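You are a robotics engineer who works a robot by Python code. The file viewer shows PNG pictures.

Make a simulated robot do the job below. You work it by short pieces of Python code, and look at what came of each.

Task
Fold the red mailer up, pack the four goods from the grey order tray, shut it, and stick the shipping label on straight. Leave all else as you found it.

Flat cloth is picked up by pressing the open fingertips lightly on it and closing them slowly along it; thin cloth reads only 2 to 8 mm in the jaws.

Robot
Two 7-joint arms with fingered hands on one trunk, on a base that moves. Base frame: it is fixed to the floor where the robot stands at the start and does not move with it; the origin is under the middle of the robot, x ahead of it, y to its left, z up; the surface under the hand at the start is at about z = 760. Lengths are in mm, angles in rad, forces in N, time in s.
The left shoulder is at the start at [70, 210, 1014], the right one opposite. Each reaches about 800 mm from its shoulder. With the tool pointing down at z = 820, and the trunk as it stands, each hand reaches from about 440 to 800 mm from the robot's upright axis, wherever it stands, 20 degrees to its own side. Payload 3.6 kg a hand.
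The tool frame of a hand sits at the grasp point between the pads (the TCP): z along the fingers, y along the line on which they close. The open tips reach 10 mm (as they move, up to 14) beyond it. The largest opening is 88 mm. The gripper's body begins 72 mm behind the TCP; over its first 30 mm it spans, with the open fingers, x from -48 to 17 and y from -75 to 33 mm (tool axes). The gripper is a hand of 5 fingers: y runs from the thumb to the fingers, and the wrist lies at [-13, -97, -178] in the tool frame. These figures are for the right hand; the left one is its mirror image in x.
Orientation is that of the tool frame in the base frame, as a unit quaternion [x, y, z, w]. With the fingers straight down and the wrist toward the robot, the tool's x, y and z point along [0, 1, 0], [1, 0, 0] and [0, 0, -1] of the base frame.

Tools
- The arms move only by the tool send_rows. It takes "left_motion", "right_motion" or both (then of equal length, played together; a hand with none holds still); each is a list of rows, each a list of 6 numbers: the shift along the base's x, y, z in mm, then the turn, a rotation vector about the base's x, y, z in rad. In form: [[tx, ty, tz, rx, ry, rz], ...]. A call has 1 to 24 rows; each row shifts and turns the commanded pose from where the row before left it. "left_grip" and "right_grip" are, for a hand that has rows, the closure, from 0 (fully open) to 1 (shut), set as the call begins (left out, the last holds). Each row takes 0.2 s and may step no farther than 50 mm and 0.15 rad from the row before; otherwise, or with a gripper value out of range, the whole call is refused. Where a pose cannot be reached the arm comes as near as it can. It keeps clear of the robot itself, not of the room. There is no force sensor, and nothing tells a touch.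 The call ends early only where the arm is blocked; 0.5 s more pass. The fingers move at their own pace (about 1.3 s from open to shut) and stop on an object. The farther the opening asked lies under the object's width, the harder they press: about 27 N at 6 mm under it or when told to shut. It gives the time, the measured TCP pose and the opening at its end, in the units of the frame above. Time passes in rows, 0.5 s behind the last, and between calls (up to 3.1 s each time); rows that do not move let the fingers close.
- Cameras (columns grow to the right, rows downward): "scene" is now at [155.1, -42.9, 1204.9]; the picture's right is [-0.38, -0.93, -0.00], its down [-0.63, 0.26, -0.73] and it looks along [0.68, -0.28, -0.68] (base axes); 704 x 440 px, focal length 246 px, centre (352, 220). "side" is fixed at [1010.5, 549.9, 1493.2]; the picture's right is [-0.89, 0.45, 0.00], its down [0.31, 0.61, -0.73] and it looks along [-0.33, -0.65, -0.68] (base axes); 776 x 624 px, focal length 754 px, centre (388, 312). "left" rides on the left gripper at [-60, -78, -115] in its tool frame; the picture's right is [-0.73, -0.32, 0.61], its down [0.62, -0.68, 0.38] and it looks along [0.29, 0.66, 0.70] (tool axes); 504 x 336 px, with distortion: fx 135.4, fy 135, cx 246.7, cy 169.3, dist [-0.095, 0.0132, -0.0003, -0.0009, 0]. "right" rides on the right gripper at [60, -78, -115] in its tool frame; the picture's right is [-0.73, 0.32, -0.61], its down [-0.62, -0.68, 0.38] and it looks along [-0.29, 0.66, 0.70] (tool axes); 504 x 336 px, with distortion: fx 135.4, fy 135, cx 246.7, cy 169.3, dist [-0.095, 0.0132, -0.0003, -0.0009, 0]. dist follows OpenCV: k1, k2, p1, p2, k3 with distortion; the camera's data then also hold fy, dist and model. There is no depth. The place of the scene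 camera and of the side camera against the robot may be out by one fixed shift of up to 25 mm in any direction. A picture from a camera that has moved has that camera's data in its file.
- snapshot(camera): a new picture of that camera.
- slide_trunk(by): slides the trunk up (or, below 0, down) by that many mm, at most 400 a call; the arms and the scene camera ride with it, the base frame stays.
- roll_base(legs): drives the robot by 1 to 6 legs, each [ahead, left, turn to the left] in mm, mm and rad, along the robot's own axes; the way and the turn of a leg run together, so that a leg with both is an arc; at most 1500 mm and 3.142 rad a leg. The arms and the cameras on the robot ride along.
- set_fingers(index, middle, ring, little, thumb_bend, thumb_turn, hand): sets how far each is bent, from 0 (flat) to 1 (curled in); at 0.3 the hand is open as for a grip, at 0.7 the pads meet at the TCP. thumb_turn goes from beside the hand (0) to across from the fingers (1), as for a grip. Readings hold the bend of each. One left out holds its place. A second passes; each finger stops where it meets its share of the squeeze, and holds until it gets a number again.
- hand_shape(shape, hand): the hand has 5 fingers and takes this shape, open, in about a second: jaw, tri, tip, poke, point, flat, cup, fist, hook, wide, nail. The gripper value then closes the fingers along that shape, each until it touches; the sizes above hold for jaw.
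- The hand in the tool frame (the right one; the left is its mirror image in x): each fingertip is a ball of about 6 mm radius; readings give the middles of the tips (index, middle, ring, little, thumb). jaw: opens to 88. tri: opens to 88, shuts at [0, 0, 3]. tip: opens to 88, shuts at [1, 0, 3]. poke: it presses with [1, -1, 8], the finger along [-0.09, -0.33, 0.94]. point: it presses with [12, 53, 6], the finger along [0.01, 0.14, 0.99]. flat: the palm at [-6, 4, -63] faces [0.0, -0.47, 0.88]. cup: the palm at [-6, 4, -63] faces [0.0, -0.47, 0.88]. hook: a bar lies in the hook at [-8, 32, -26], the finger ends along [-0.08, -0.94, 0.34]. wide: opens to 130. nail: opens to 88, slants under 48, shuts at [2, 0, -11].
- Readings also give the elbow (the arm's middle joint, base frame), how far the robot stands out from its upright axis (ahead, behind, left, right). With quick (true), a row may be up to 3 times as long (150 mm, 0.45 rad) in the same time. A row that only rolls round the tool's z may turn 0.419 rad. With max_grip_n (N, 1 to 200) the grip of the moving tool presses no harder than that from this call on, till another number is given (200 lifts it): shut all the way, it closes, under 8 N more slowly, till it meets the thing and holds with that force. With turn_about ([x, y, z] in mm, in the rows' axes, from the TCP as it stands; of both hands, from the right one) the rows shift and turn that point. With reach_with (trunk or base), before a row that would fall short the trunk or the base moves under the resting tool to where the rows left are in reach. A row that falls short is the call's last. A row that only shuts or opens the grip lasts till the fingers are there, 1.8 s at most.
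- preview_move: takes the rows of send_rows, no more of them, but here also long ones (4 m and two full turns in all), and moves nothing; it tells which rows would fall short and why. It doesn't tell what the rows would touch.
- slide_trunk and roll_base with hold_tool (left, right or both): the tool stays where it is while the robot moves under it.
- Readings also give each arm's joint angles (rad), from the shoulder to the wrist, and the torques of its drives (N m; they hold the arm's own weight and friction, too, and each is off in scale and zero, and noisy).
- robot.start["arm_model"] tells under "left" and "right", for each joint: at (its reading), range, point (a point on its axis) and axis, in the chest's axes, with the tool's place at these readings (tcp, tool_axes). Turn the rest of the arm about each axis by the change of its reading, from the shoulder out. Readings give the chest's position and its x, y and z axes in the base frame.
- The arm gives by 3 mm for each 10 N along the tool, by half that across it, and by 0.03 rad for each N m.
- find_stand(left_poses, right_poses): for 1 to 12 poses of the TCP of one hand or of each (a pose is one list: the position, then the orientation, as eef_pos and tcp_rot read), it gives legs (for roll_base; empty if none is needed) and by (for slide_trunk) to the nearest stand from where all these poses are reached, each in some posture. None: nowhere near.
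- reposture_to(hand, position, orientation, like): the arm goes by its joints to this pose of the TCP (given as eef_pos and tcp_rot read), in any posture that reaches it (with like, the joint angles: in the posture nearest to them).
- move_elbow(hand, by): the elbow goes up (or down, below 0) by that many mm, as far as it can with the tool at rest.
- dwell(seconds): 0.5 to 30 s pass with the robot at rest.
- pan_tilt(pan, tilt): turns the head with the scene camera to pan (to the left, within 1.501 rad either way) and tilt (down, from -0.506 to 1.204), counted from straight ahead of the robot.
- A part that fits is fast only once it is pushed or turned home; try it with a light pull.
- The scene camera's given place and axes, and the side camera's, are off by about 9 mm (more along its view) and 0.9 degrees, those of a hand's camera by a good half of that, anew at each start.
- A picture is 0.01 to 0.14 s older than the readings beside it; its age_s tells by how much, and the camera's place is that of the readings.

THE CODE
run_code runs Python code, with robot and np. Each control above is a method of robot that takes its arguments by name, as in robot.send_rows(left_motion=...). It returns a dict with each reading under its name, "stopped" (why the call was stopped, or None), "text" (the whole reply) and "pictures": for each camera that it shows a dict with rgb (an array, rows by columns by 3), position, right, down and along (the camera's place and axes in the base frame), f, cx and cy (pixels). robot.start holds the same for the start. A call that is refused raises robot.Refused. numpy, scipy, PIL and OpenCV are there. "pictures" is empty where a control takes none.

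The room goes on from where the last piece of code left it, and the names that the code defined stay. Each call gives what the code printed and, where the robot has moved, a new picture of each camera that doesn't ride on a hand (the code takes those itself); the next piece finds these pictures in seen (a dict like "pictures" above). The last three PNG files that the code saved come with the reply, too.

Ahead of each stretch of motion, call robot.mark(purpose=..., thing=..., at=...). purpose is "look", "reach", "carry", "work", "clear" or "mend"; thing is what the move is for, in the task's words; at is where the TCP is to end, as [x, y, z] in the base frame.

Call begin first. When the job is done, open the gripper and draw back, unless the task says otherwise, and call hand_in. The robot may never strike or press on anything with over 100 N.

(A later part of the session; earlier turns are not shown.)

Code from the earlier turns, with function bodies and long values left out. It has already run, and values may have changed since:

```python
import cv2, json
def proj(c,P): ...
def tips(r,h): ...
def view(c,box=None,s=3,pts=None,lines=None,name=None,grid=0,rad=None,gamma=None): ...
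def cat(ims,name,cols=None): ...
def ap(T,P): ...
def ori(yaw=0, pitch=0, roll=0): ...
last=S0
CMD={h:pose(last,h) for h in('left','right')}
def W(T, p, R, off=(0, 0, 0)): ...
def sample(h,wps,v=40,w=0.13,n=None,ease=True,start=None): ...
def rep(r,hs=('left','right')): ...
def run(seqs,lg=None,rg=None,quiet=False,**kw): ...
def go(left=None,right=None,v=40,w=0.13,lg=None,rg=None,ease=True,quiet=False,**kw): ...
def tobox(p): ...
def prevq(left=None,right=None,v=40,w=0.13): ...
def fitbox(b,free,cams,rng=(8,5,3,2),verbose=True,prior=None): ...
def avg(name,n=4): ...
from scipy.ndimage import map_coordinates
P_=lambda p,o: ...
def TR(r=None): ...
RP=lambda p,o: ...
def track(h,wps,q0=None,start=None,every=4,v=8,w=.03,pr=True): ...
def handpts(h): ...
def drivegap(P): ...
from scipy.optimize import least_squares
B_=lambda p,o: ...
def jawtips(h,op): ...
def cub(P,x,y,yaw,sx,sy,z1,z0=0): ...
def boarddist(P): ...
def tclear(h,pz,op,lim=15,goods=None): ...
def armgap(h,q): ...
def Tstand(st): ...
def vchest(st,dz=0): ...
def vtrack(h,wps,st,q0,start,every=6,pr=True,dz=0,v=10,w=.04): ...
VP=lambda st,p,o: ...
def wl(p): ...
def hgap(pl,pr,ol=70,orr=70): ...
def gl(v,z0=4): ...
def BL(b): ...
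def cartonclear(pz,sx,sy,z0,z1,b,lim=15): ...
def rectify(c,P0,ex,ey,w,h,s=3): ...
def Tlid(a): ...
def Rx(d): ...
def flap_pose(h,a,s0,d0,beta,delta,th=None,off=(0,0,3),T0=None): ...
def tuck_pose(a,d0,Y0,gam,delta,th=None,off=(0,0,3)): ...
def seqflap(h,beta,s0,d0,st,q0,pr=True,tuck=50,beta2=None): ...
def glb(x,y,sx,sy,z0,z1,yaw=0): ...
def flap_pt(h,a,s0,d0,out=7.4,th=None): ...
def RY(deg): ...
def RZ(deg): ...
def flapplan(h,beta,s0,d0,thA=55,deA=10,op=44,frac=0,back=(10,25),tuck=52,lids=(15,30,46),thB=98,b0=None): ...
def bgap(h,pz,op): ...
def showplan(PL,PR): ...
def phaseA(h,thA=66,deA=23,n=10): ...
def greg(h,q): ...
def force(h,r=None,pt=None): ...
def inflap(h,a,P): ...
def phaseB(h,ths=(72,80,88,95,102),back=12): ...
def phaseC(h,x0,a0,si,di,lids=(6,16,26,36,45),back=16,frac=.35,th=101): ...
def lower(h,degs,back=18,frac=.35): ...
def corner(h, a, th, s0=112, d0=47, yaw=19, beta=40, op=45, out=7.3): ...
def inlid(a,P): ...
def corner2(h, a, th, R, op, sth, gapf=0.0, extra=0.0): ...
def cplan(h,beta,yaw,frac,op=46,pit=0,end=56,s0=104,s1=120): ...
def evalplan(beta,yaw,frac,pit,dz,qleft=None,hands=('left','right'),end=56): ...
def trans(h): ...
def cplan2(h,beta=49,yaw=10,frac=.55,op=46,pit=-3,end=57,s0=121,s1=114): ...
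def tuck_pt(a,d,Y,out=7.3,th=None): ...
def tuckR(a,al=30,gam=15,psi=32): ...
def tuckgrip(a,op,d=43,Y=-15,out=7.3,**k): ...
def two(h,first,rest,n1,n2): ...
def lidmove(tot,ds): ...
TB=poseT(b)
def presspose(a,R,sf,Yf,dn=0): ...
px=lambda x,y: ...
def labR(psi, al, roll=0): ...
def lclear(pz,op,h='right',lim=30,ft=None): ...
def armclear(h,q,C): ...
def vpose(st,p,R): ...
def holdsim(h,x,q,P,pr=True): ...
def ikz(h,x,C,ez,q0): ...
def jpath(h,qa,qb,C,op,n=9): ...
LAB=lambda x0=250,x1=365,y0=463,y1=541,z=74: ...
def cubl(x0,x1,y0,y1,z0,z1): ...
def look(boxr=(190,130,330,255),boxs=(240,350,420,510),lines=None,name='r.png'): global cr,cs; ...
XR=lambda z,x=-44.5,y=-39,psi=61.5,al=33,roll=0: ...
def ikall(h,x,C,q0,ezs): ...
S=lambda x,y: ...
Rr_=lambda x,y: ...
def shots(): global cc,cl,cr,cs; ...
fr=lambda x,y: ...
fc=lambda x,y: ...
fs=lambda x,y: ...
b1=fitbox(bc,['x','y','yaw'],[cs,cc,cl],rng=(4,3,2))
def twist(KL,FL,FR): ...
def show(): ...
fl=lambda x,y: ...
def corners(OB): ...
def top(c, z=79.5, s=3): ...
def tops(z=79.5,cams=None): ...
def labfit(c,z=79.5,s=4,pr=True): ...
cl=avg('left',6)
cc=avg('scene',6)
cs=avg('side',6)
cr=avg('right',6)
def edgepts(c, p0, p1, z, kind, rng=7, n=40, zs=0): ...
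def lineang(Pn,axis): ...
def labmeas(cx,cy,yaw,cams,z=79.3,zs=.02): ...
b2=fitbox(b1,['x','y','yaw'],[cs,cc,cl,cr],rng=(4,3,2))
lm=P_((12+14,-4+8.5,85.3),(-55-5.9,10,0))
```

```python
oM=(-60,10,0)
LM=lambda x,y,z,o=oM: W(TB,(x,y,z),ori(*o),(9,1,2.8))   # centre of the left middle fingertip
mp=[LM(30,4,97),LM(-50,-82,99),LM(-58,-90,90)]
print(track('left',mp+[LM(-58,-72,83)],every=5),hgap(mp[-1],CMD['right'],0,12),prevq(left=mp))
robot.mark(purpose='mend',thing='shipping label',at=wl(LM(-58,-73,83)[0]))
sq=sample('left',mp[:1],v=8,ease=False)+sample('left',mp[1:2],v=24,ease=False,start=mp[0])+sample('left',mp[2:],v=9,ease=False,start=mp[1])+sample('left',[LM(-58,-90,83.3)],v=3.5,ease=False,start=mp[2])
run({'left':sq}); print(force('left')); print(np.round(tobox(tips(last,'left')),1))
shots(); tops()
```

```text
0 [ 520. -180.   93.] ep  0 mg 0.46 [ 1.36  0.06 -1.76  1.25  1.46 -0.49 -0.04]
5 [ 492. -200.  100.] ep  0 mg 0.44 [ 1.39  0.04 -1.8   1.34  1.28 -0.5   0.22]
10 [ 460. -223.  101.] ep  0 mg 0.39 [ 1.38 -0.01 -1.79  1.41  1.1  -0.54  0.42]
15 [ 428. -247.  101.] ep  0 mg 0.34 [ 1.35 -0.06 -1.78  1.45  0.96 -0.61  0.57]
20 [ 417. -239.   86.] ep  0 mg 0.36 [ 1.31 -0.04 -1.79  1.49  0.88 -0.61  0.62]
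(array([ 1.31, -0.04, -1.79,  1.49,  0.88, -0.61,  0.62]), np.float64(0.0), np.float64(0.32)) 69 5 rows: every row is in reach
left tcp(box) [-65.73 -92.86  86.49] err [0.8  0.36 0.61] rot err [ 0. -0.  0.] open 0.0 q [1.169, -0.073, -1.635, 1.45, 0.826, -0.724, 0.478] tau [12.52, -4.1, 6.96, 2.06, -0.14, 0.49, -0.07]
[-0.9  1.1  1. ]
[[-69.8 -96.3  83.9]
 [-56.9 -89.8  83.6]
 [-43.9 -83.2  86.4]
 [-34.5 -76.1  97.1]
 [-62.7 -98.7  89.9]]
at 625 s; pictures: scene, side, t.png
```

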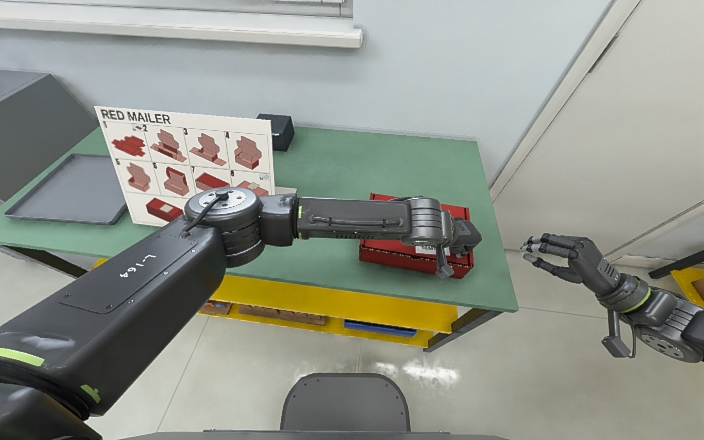

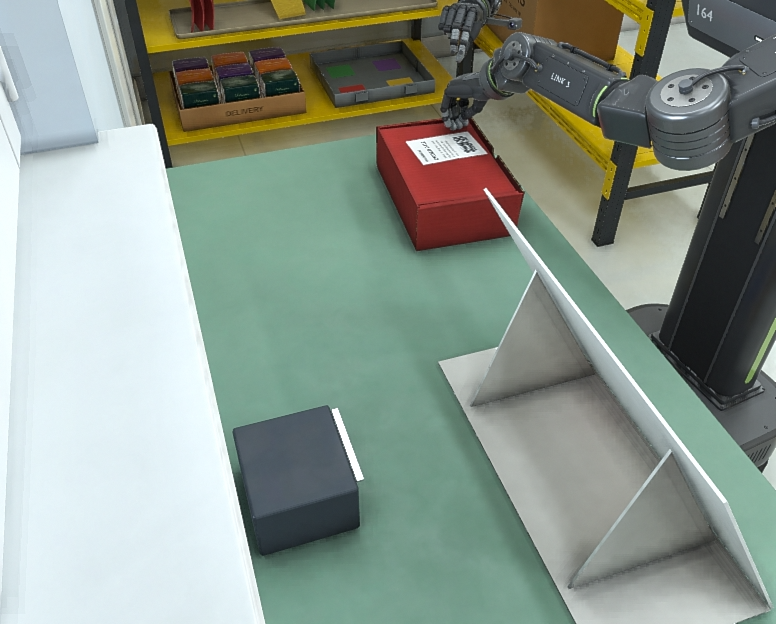

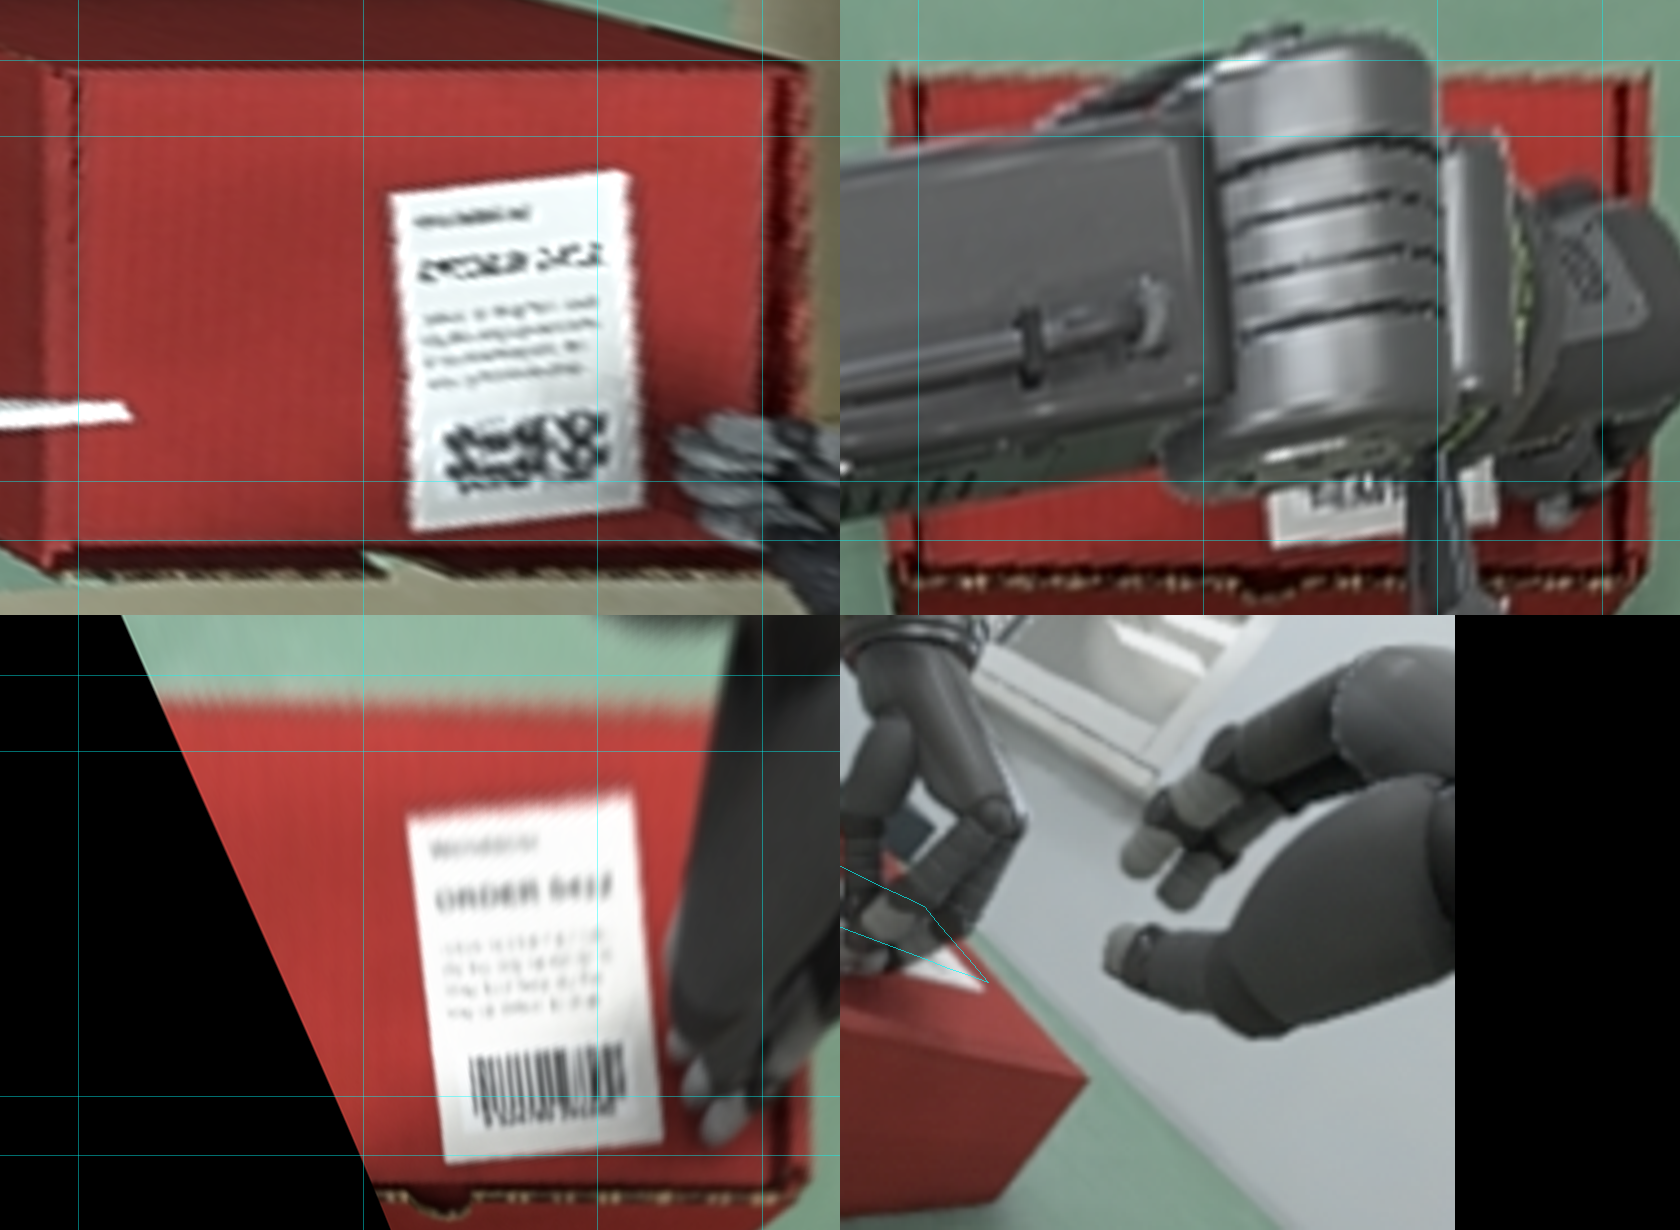

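```python
cs0,cl0,cr0=cs,cl,cr
go(left=[LM(-58,-86,82.6),LM(-58,-75,82.6)],v=3.5,ease=False); print(force('left')); print(np.round(tobox(tips(last,'left')),1))
shots(); tops()
```

```text
left tcp(box) [-67.91 -79.21  85.69] err [-1.38 -0.98  0.51] rot err [ 0. -0. -0.] open 0.0 q [1.169, -0.023, -1.634, 1.499, 0.824, -0.724, 0.476] tau [12.59, -1.38, 5.55, 1.37, 0.07, -0.28, -0.1]
[ 0.8 -3.7  1.8]
[[-73.2 -80.9  83. ]
 [-58.4 -73.4  82.7]
 [-49.3 -66.7  85.8]
 [-37.8 -59.2  96.1]
 [-63.8 -84.2  89.5]]
at 628 s; pictures: scene, side, t.png
```

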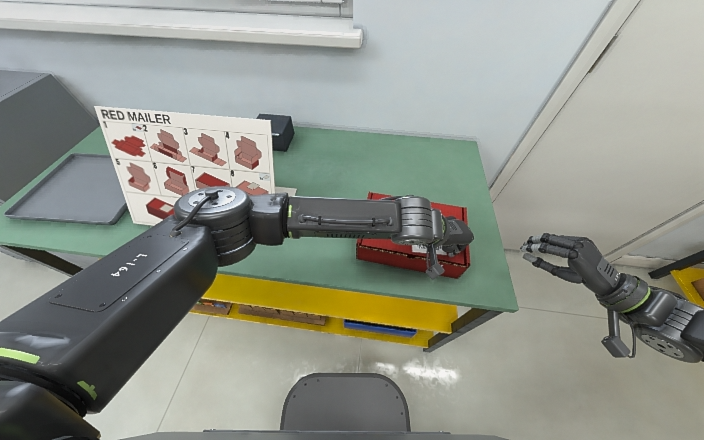

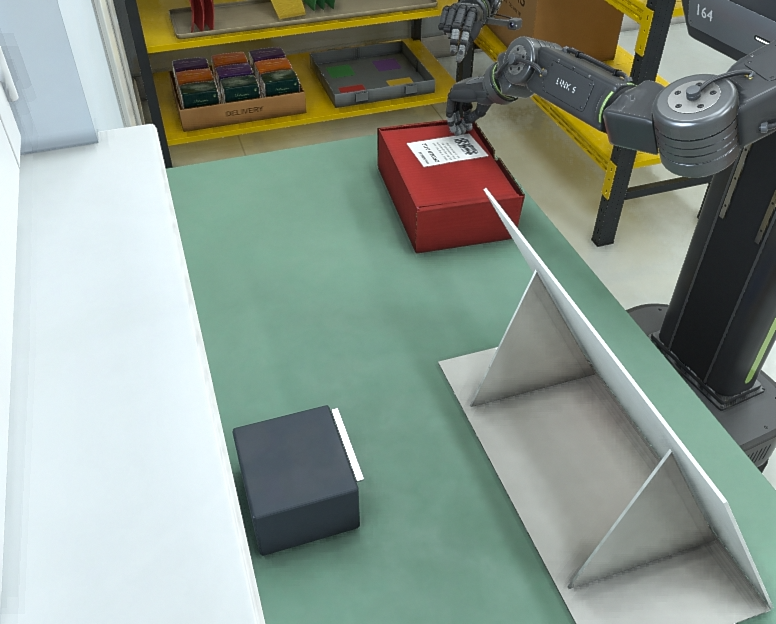

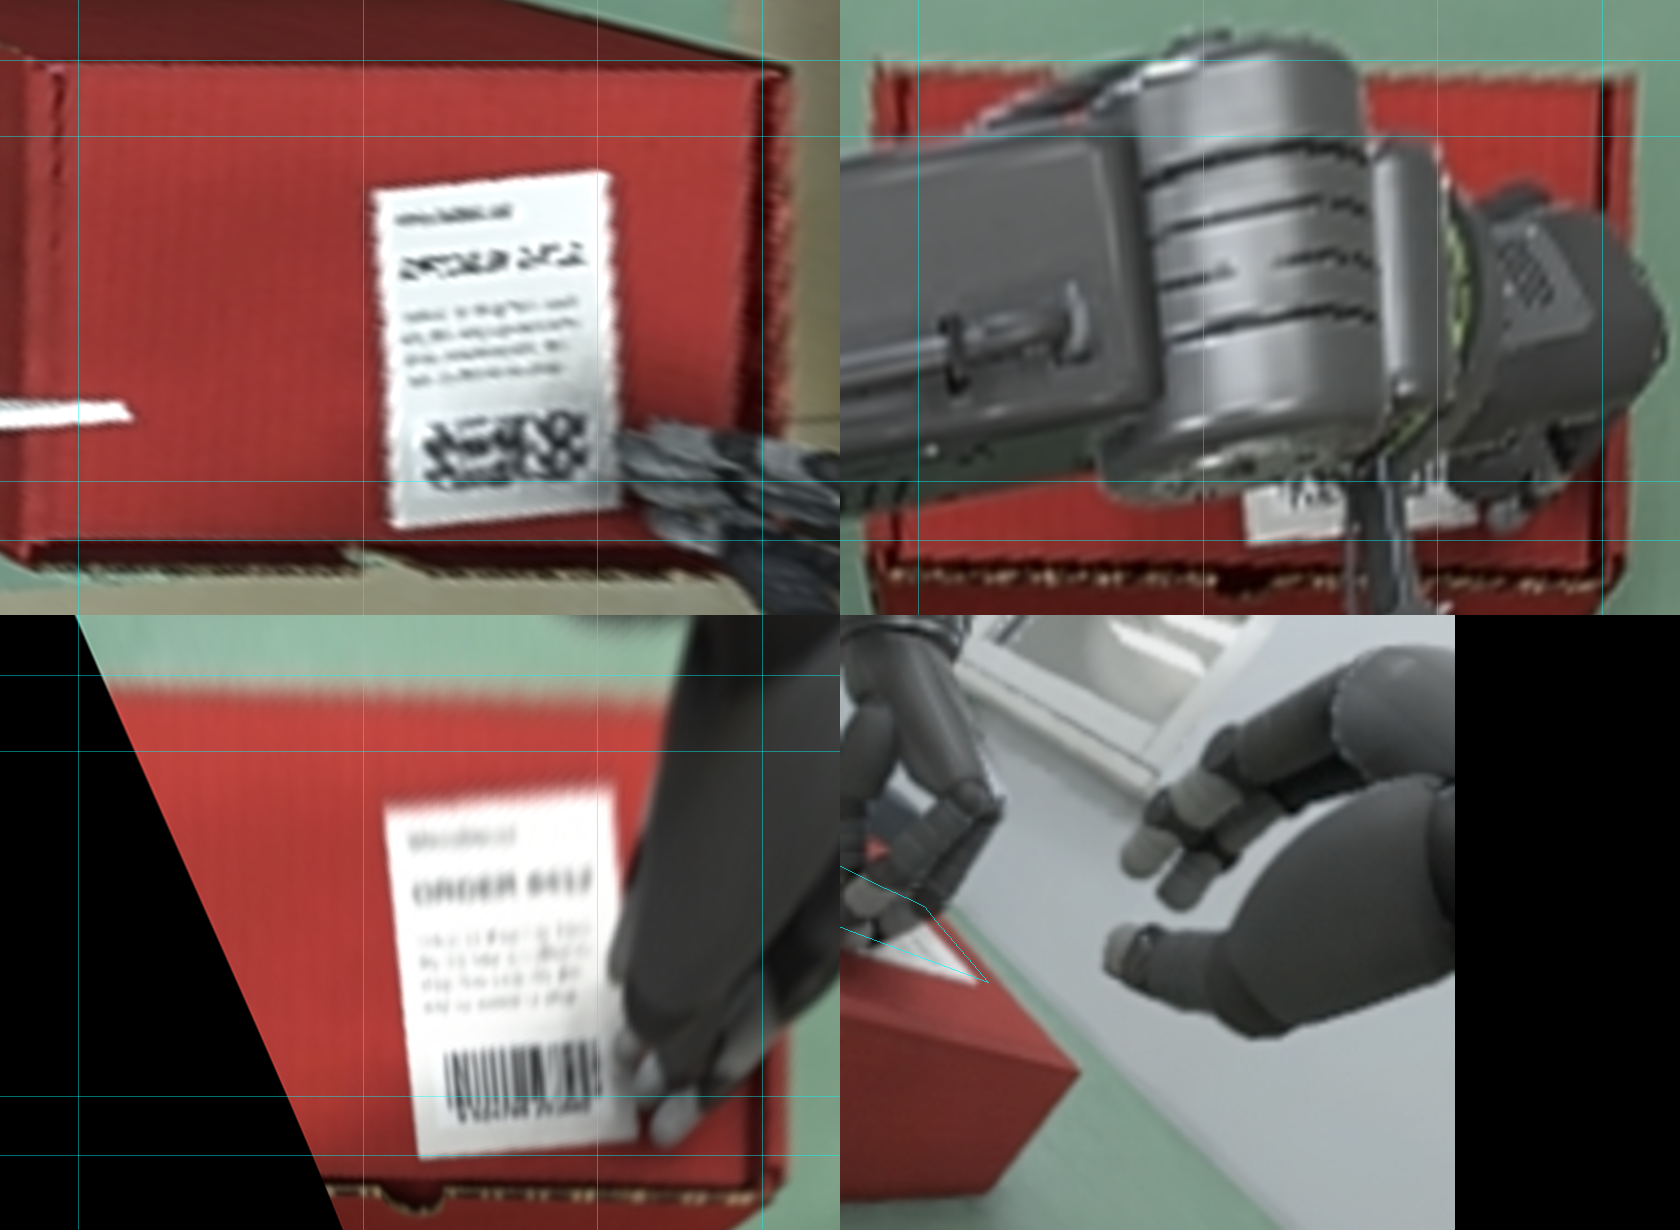

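```python
cs=avg('side',10); cr=avg('right',8); cl=avg('left',8)
def ecc(c0,c1,mask_fn,z=79.3,s=3):
    a=cv2.cvtColor(np.asarray(top(c0,z,s)),cv2.COLOR_RGB2GRAY).astype(np.float32); b_=cv2.cvtColor(np.asarray(top(c1,z,s)),cv2.COLOR_RGB2GRAY).astype(np.float32)
    u,v=np.meshgrid(np.arange(a.shape[1]),np.arange(a.shape[0])); X=100-v/s; Y=140-u/s; m=mask_fn(X,Y)
    a=cv2.GaussianBlur(a,(0,0),3); b_=cv2.GaussianBlur(b_,(0,0),3)
    def f(p):
        c,s_=np.cos(np.radians(p[2])),np.sin(np.radians(p[2])); X2=-17+c*(X[m]+17)-s_*(Y[m]+36)+p[0]; Y2=-36+s_*(X[m]+17)+c*(Y[m]+36)+p[1]
        return map_coordinates(b_,[(100-X2)*s,(140-Y2)*s],order=1)*p[3]+p[4]-a[m]
    r=least_squares(f,[0,6,0,1,0],loss='soft_l1',f_scale=5,diff_step=None,x_scale=[1,1,1,.1,10]); return np.round(r.x[:3],2)
print('label moved (dx,dy,dyaw)',ecc(cs0,cs,lambda X,Y:(X>-82)&(X<50)&(Y<15)&((Y>-55)|((X>-20)&(Y>-78)))))
ba=fitbox(b2,['x','y','yaw'],[cs0,cr0],rng=(4,3,2)); bb_=dict(ba); bb_['y']+=6; bb_=fitbox(bb_,['x','y','yaw'],[cs,cr],rng=(5,3,2))
for c0_,c1_ in ((cs0,cs),(cr0,cr),(cl0,cl)):
    fitbox(ba,['x','y','yaw'],[c0_],rng=(3,2)); fitbox(bb_,['x','y','yaw'],[c1_],rng=(3,2))
labmeas(-18,-38,5.9,[('left before',cl0),('side before',cs0)]); labmeas(-17,-31,5.3,[('left',cl),('side',cs)])
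```

```text
label moved (dx,dy,dyaw) [ 0.34  6.66 -0.54]
n [60, 91] med 0.68 {'x': (-34.0, 0.6), 'y': (7.0, 1.2), 'yaw': (-4.5, 0.3)}
n [54, 102] med 0.73 {'x': (-31.9, 0.6), 'y': (15.9, 1.1), 'yaw': (-5.2, 0.3)}
n [59] med 0.29 {'x': (-33.2, 0.5), 'y': (11.2, 0.9), 'yaw': (-4.1, 0.3)}
n [52] med 0.25 {'x': (-31.8, 0.6), 'y': (17.6, 0.8), 'yaw': (-4.8, 0.3)}
n [89] med 0.27 {'x': (-37.5, 1.3), 'y': (2.4, 0.9), 'yaw': (-5.2, 0.7)}
n [102] med 0.28 {'x': (-36.9, 1.3), 'y': (8.4, 1.0), 'yaw': (-5.9, 0.7)}
n [60] med 0.42 {'x': (-40.0, 0.8), 'y': (8.0, 0.8), 'yaw': (-2.8, 0.6)}
n [62] med 0.29 {'x': (-36.5, 0.7), 'y': (14.0, 0.7), 'yaw': (-4.3, 0.5)}
left before
   left   6.2deg mid(-21.8,-1.2) n40 sd0.08
   right   5.1deg mid(15.2,-72.7) n17 sd0.12
   far   6.0deg mid(35.6,-32.0) n38 sd0.11
   near   5.7deg mid(-77.5,-44.2) n40 sd0.11
   lid back None
side before
   left   6.0deg mid(-17.0,5.0) n35 sd0.44
   right   5.4deg mid(-0.5,-71.4) n29 sd0.36
   far   6.1deg mid(40.0,-31.2) n39 sd0.14
   near   6.5deg mid(-72.6,-53.8) n26 sd0.13
   lid back None
left
   left   5.5deg mid(-20.5,6.8) n40 sd0.07
   right None
   far   5.7deg mid(37.8,-25.3) n38 sd0.13
   near   5.1deg mid(-76.7,-33.2) n36 sd0.13
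   lid back  -0.6deg mid(72.8,18.3) n58 sd0.11
side
   left   5.0deg mid(-22.1,11.1) n39 sd0.39
   right   4.4deg mid(-0.3,-64.8) n28 sd0.39
   far   5.3deg mid(40.5,-26.0) n39 sd0.13
   near   5.7deg mid(-73.0,-40.4) n19 sd0.12
   lid back None
at 631 s; pictures: none, as the robot has not moved
```

```python
Rl=RZ(5.4)[:2,:2]
def LS(x,y,dz=0):
    p=np.array([-18.,-29.])+Rl@[x,y]; z=np.interp(p[0],[-65,-35,0,35],[81.2,82,82.8,84])
    return W(TB,(p[0],p[1],z+dz),ori(*oM),(1.9,.75,2.75))
lanes=[LS(-47,32),LS(-17,32),LS(-17,-32),LS(17,-32),LS(17,32),LS(47,32),LS(47,-32)]
print(track('left',[LS(-47,-32)]+lanes,every=12),hgap(LS(-47,-32),CMD['right'],0,12))
robot.mark(purpose='work',thing='shipping label',at=wl(lanes[-1][0]))
up=[LM(-58,-75.5,88),LS(-47,-32,7)]
sq=sample('left',up[:1],v=6,ease=False)+sample('left',up[1:],v=9,ease=False,start=up[0])+sample('left',[LS(-47,-32)],v=3.6,ease=False,start=up[1])+sample('left',lanes[:1],v=13,ease=False,start=LS(-47,-32))
run({'left':sq}); print(force('left')); print(np.round(tobox(tips(last,'left')),1))
shots(); tops()
```

```text
0 [ 419. -235.   84.] ep  0 mg 0.40 [ 1.17 -0.   -1.64  1.5   0.85 -0.71  0.46]
12 [ 453. -168.   84.] ep  0 mg 0.59 [ 1.22  0.19 -1.65  1.58  0.98 -0.63  0.33]
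24 [ 477. -235.   85.] ep  0 mg 0.35 [ 1.23 -0.05 -1.65  1.26  1.13 -0.6   0.19]
36 [ 514. -174.   86.] ep  0 mg 0.50 [ 1.25  0.1  -1.64  1.29  1.31 -0.57 -0.02]
45 [ 515. -239.   86.] ep  0 mg 0.28 [ 1.24 -0.12 -1.62  1.04  1.35 -0.58 -0.08]
(array([ 1.24, -0.12, -1.62,  1.04,  1.35, -0.58, -0.08]), np.float64(0.0), np.float64(0.28)) 98
left tcp(box) [-69.35  -3.85  84.79] err [ 0.7  -2.39  1.01] rot err [ 0. -0.  0.] open 0.0 q [1.176, 0.211, -1.628, 1.691, 0.859, -0.702, 0.421] tau [13.1, -1.02, 6.09, 1.93, 0.05, 0.0, -0.11]
[ 0.9 -2.6  0.8]
[[-75.3  -4.3  82.3]
 [-61.6   2.6  83.5]
 [-48.6   5.6  85.9]
 [-37.4  12.7  95.3]
 [-62.6 -11.2  90.9]]
at 634 s; pictures: scene, side, t.png
```

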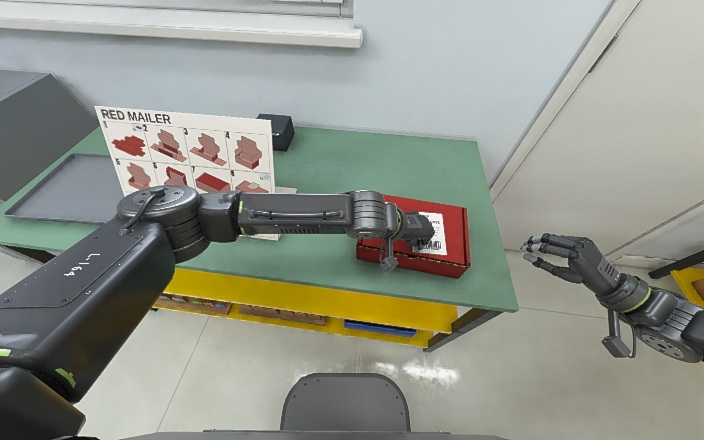

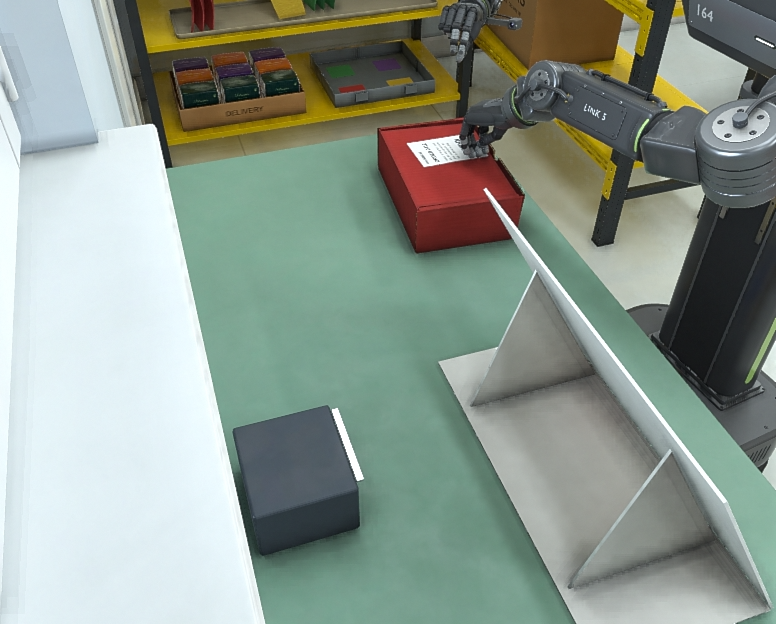

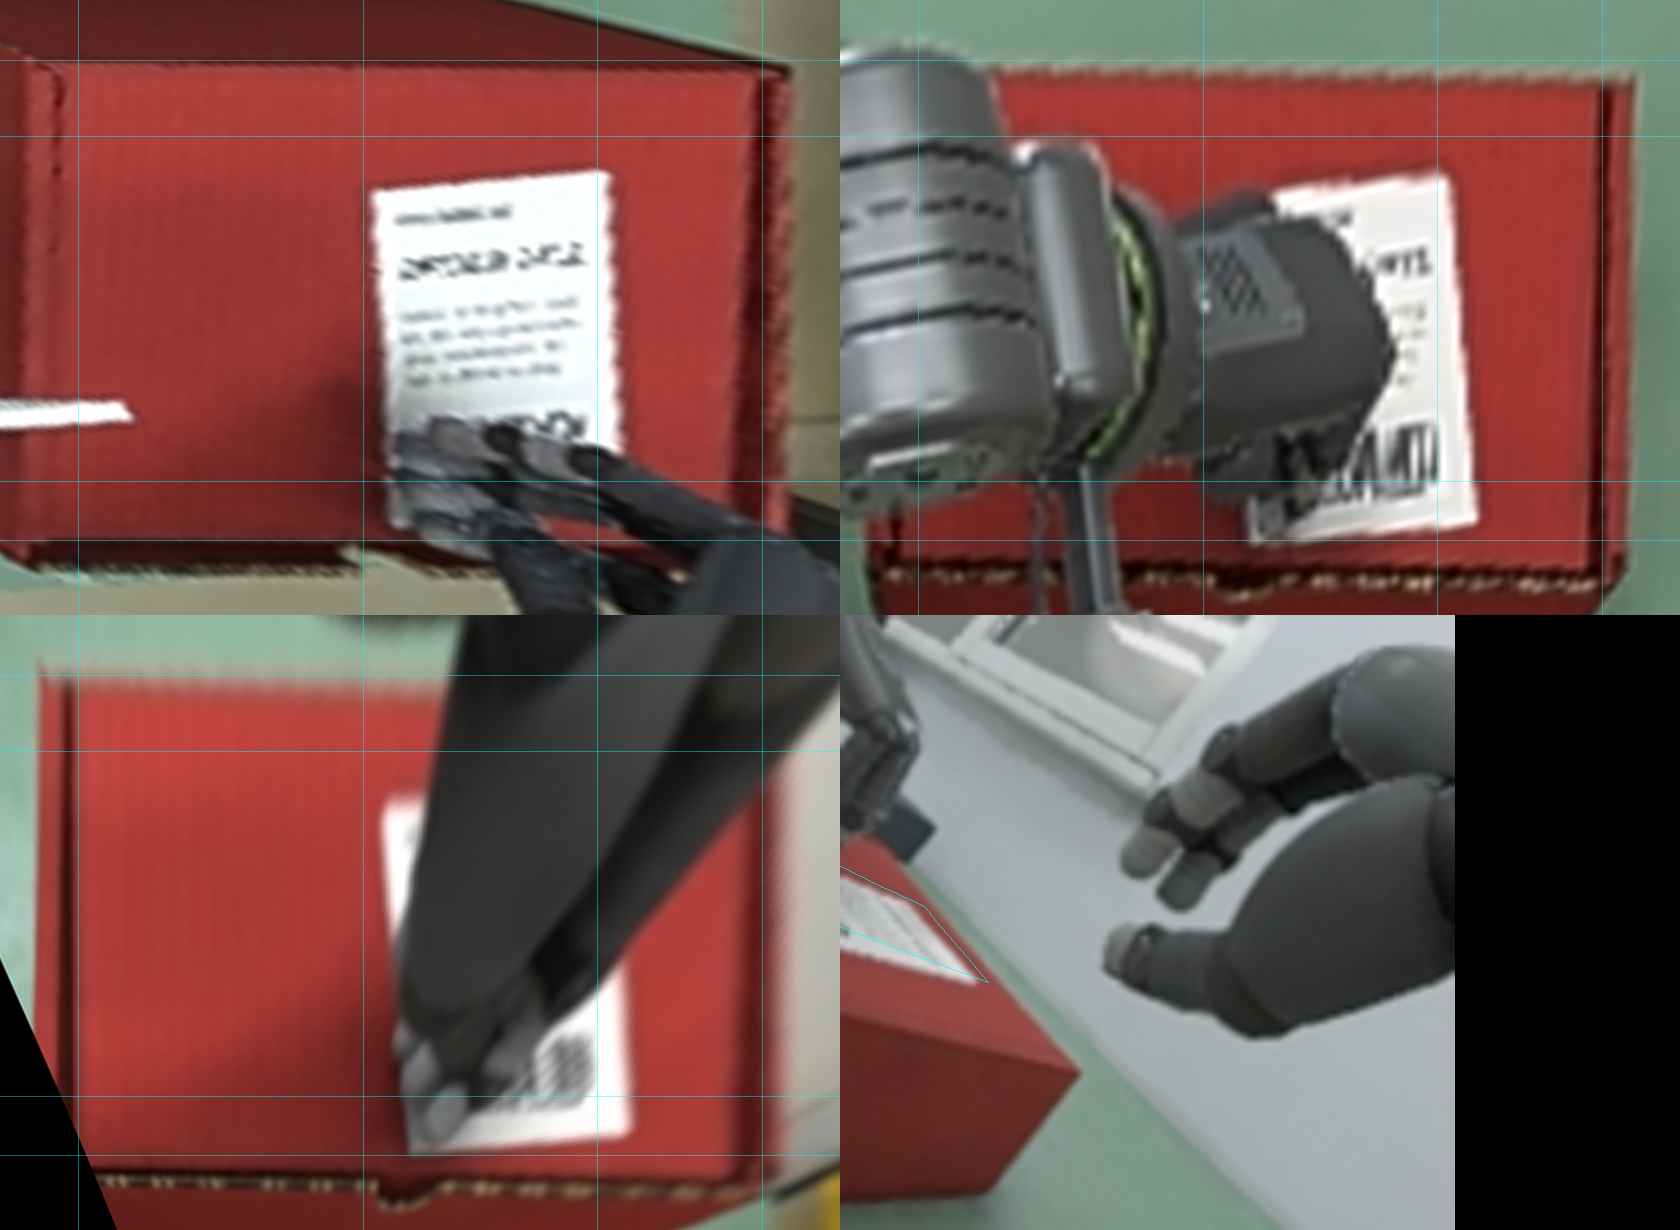

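```python
lanes=[LS(-17,32,-1.5),LS(-17,-32,-1.5),LS(17,-32,-.7),LS(17,32,-.7),LS(47,32,-.5),LS(47,-32,-.5)]
sq=[]; st_=CMD['left']
for x_ in lanes: sq+=sample('left',[x_],v=17.5,ease=False,start=st_); st_=x_
print(len(sq))
run({'left':sq}); print(force('left')); print(np.round(tobox(tips(last,'left')),1))
shots(); tops()
```

```text
18
left tcp(box) [ 30.17 -56.39  87.79] err [ 0.62 -0.06  1.82] rot err [ 0. -0.  0.] open 0.0 q [1.23, -0.12, -1.597, 1.051, 1.319, -0.597, -0.077] tau [13.31, -3.57, 5.27, 1.43, 0.04, 0.39, -0.03]
[-1.3  1.9  3.9]
[[ 23.9 -54.8  85.8]
 [ 35.1 -47.6  87.2]
 [ 50.9 -46.9  88.9]
 [ 62.1 -39.8  98.3]
 [ 37.2 -63.6  94.4]]
at 638 s; pictures: scene, side, t.png
```

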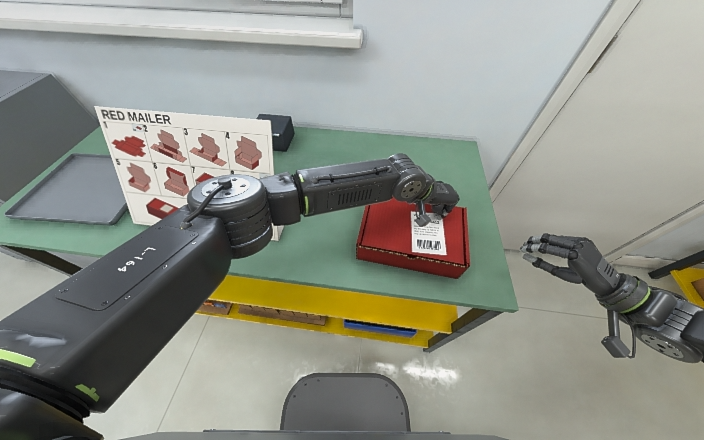

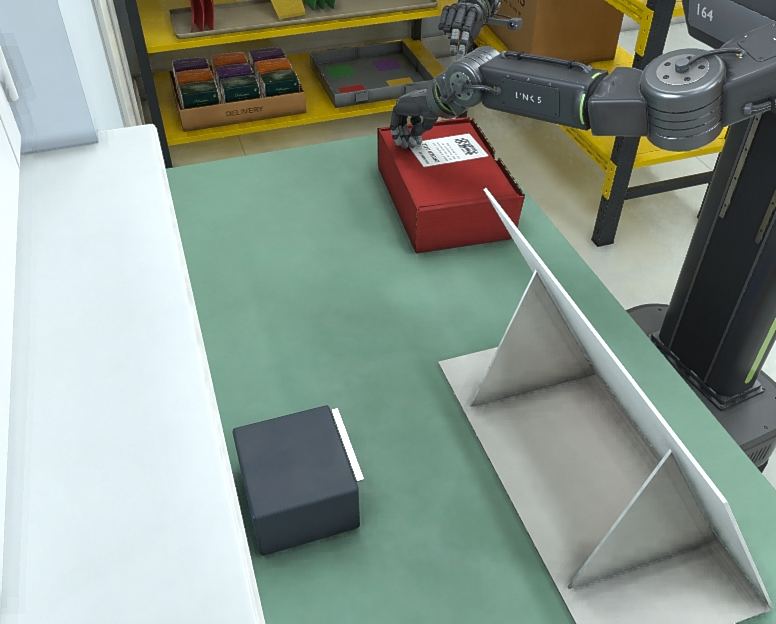

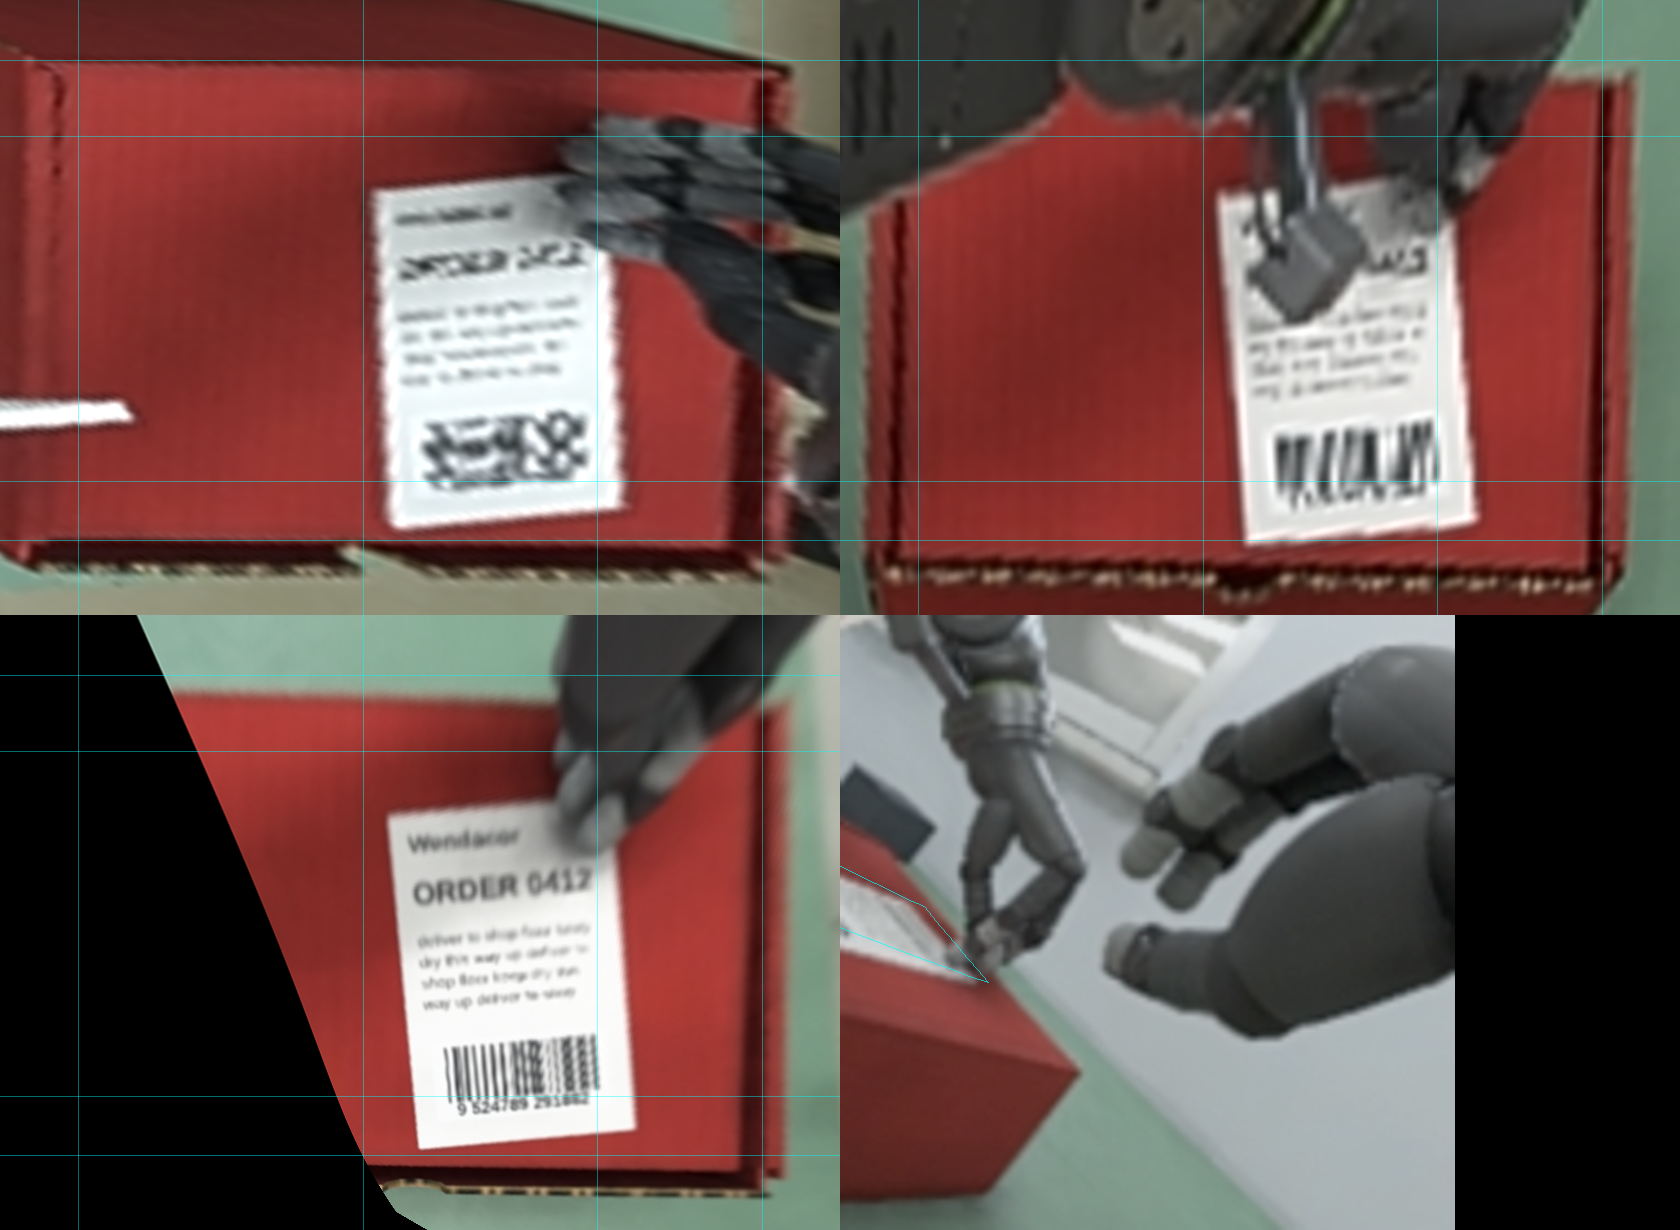

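```python
lu=LS(40,-22,34); lend=P_((-85,190,205),(-55,8,0)); rend=XR(185,-85,-235,52,34)
print(track('left',[lu,lend],pr=False),track('right',[rend],pr=False),bgap('left',lend,88),prevq(left=[lu,lend],right=[rend]))
robot.mark(purpose='clear',thing='red mailer',at=wl(lend[0]))
run({'left':sample('left',[LS(47,-32,8),lu],v=13,ease=False)},quiet=True)
go(left=[lend],right=[rend],v=32,lg=0.0,rg=0.0)
shots(); tops()
view(cs,(340,90,560,270),5,name='s.png')
labmeas(-18,-30,5.4,[('left',cl),('scene',cc),('side',cs)])
bf=fitbox(bb_,['x','y','yaw'],[cs,cc,cl,cr],rng=(4,3,2))
```

```text
(array([ 1.44,  0.82, -1.53,  2.1 ,  1.34, -0.79,  0.18]), np.float64(0.0), np.float64(0.29)) (array([ 0.49,  1.82, -1.44,  1.85,  0.82,  1.14,  0.39]), np.float64(0.0), np.float64(0.27)) 168 9 rows: every row is in reach
left tcp(box) [-85.36 188.79 206.09] err [-0.36 -1.21  1.09] rot err [ 0.   -0.01  0.  ] open 86.9 q [1.447, 0.815, -1.534, 2.11, 1.321, -0.792, 0.199] tau [12.59, -0.23, 7.25, 1.0, 0.08, 0.4, -0.05]
right tcp(box) [ -85.84 -238.96  184.99] err [ 0.69 -2.   -1.69] rot err [0. 0. 0.] open 81.7 q [0.545, 1.815, -1.485, 1.848, 0.806, 1.136, 0.407] tau [2.05, 11.78, 2.87, -0.52, 0.3, 0.82, 0.05]
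left
   left   5.1deg mid(-22.1,11.4) n37 sd0.16
   right   4.9deg mid(-14.5,-66.8) n40 sd0.20
   far   5.0deg mid(39.0,-24.6) n40 sd0.31
   near   5.3deg mid(-76.3,-33.8) n38 sd0.35
   lid back  -0.6deg mid(74.2,2.8) n74 sd0.19
scene
   left   5.1deg mid(-21.7,9.3) n40 sd0.33
   right   5.0deg mid(-15.2,-67.5) n39 sd0.31
   far   5.4deg mid(37.9,-24.7) n40 sd0.41
   near   5.0deg mid(-77.0,-35.6) n40 sd0.33
   lid back  -0.7deg mid(74.2,2.8) n76 sd0.14
side
   left   4.7deg mid(-24.5,11.7) n37 sd0.31
   right   4.5deg mid(-14.5,-65.8) n39 sd0.42
   far   5.3deg mid(40.5,-24.8) n39 sd0.15
   near   5.7deg mid(-73.1,-41.2) n32 sd0.13
   lid back None
n [75, 133, 150, 97] med 0.73 {'x': (-35.0, 0.4), 'y': (13.9, 0.6), 'yaw': (-4.6, 0.2)}
at 642 s; pictures: scene, side, t.png, s.png
```

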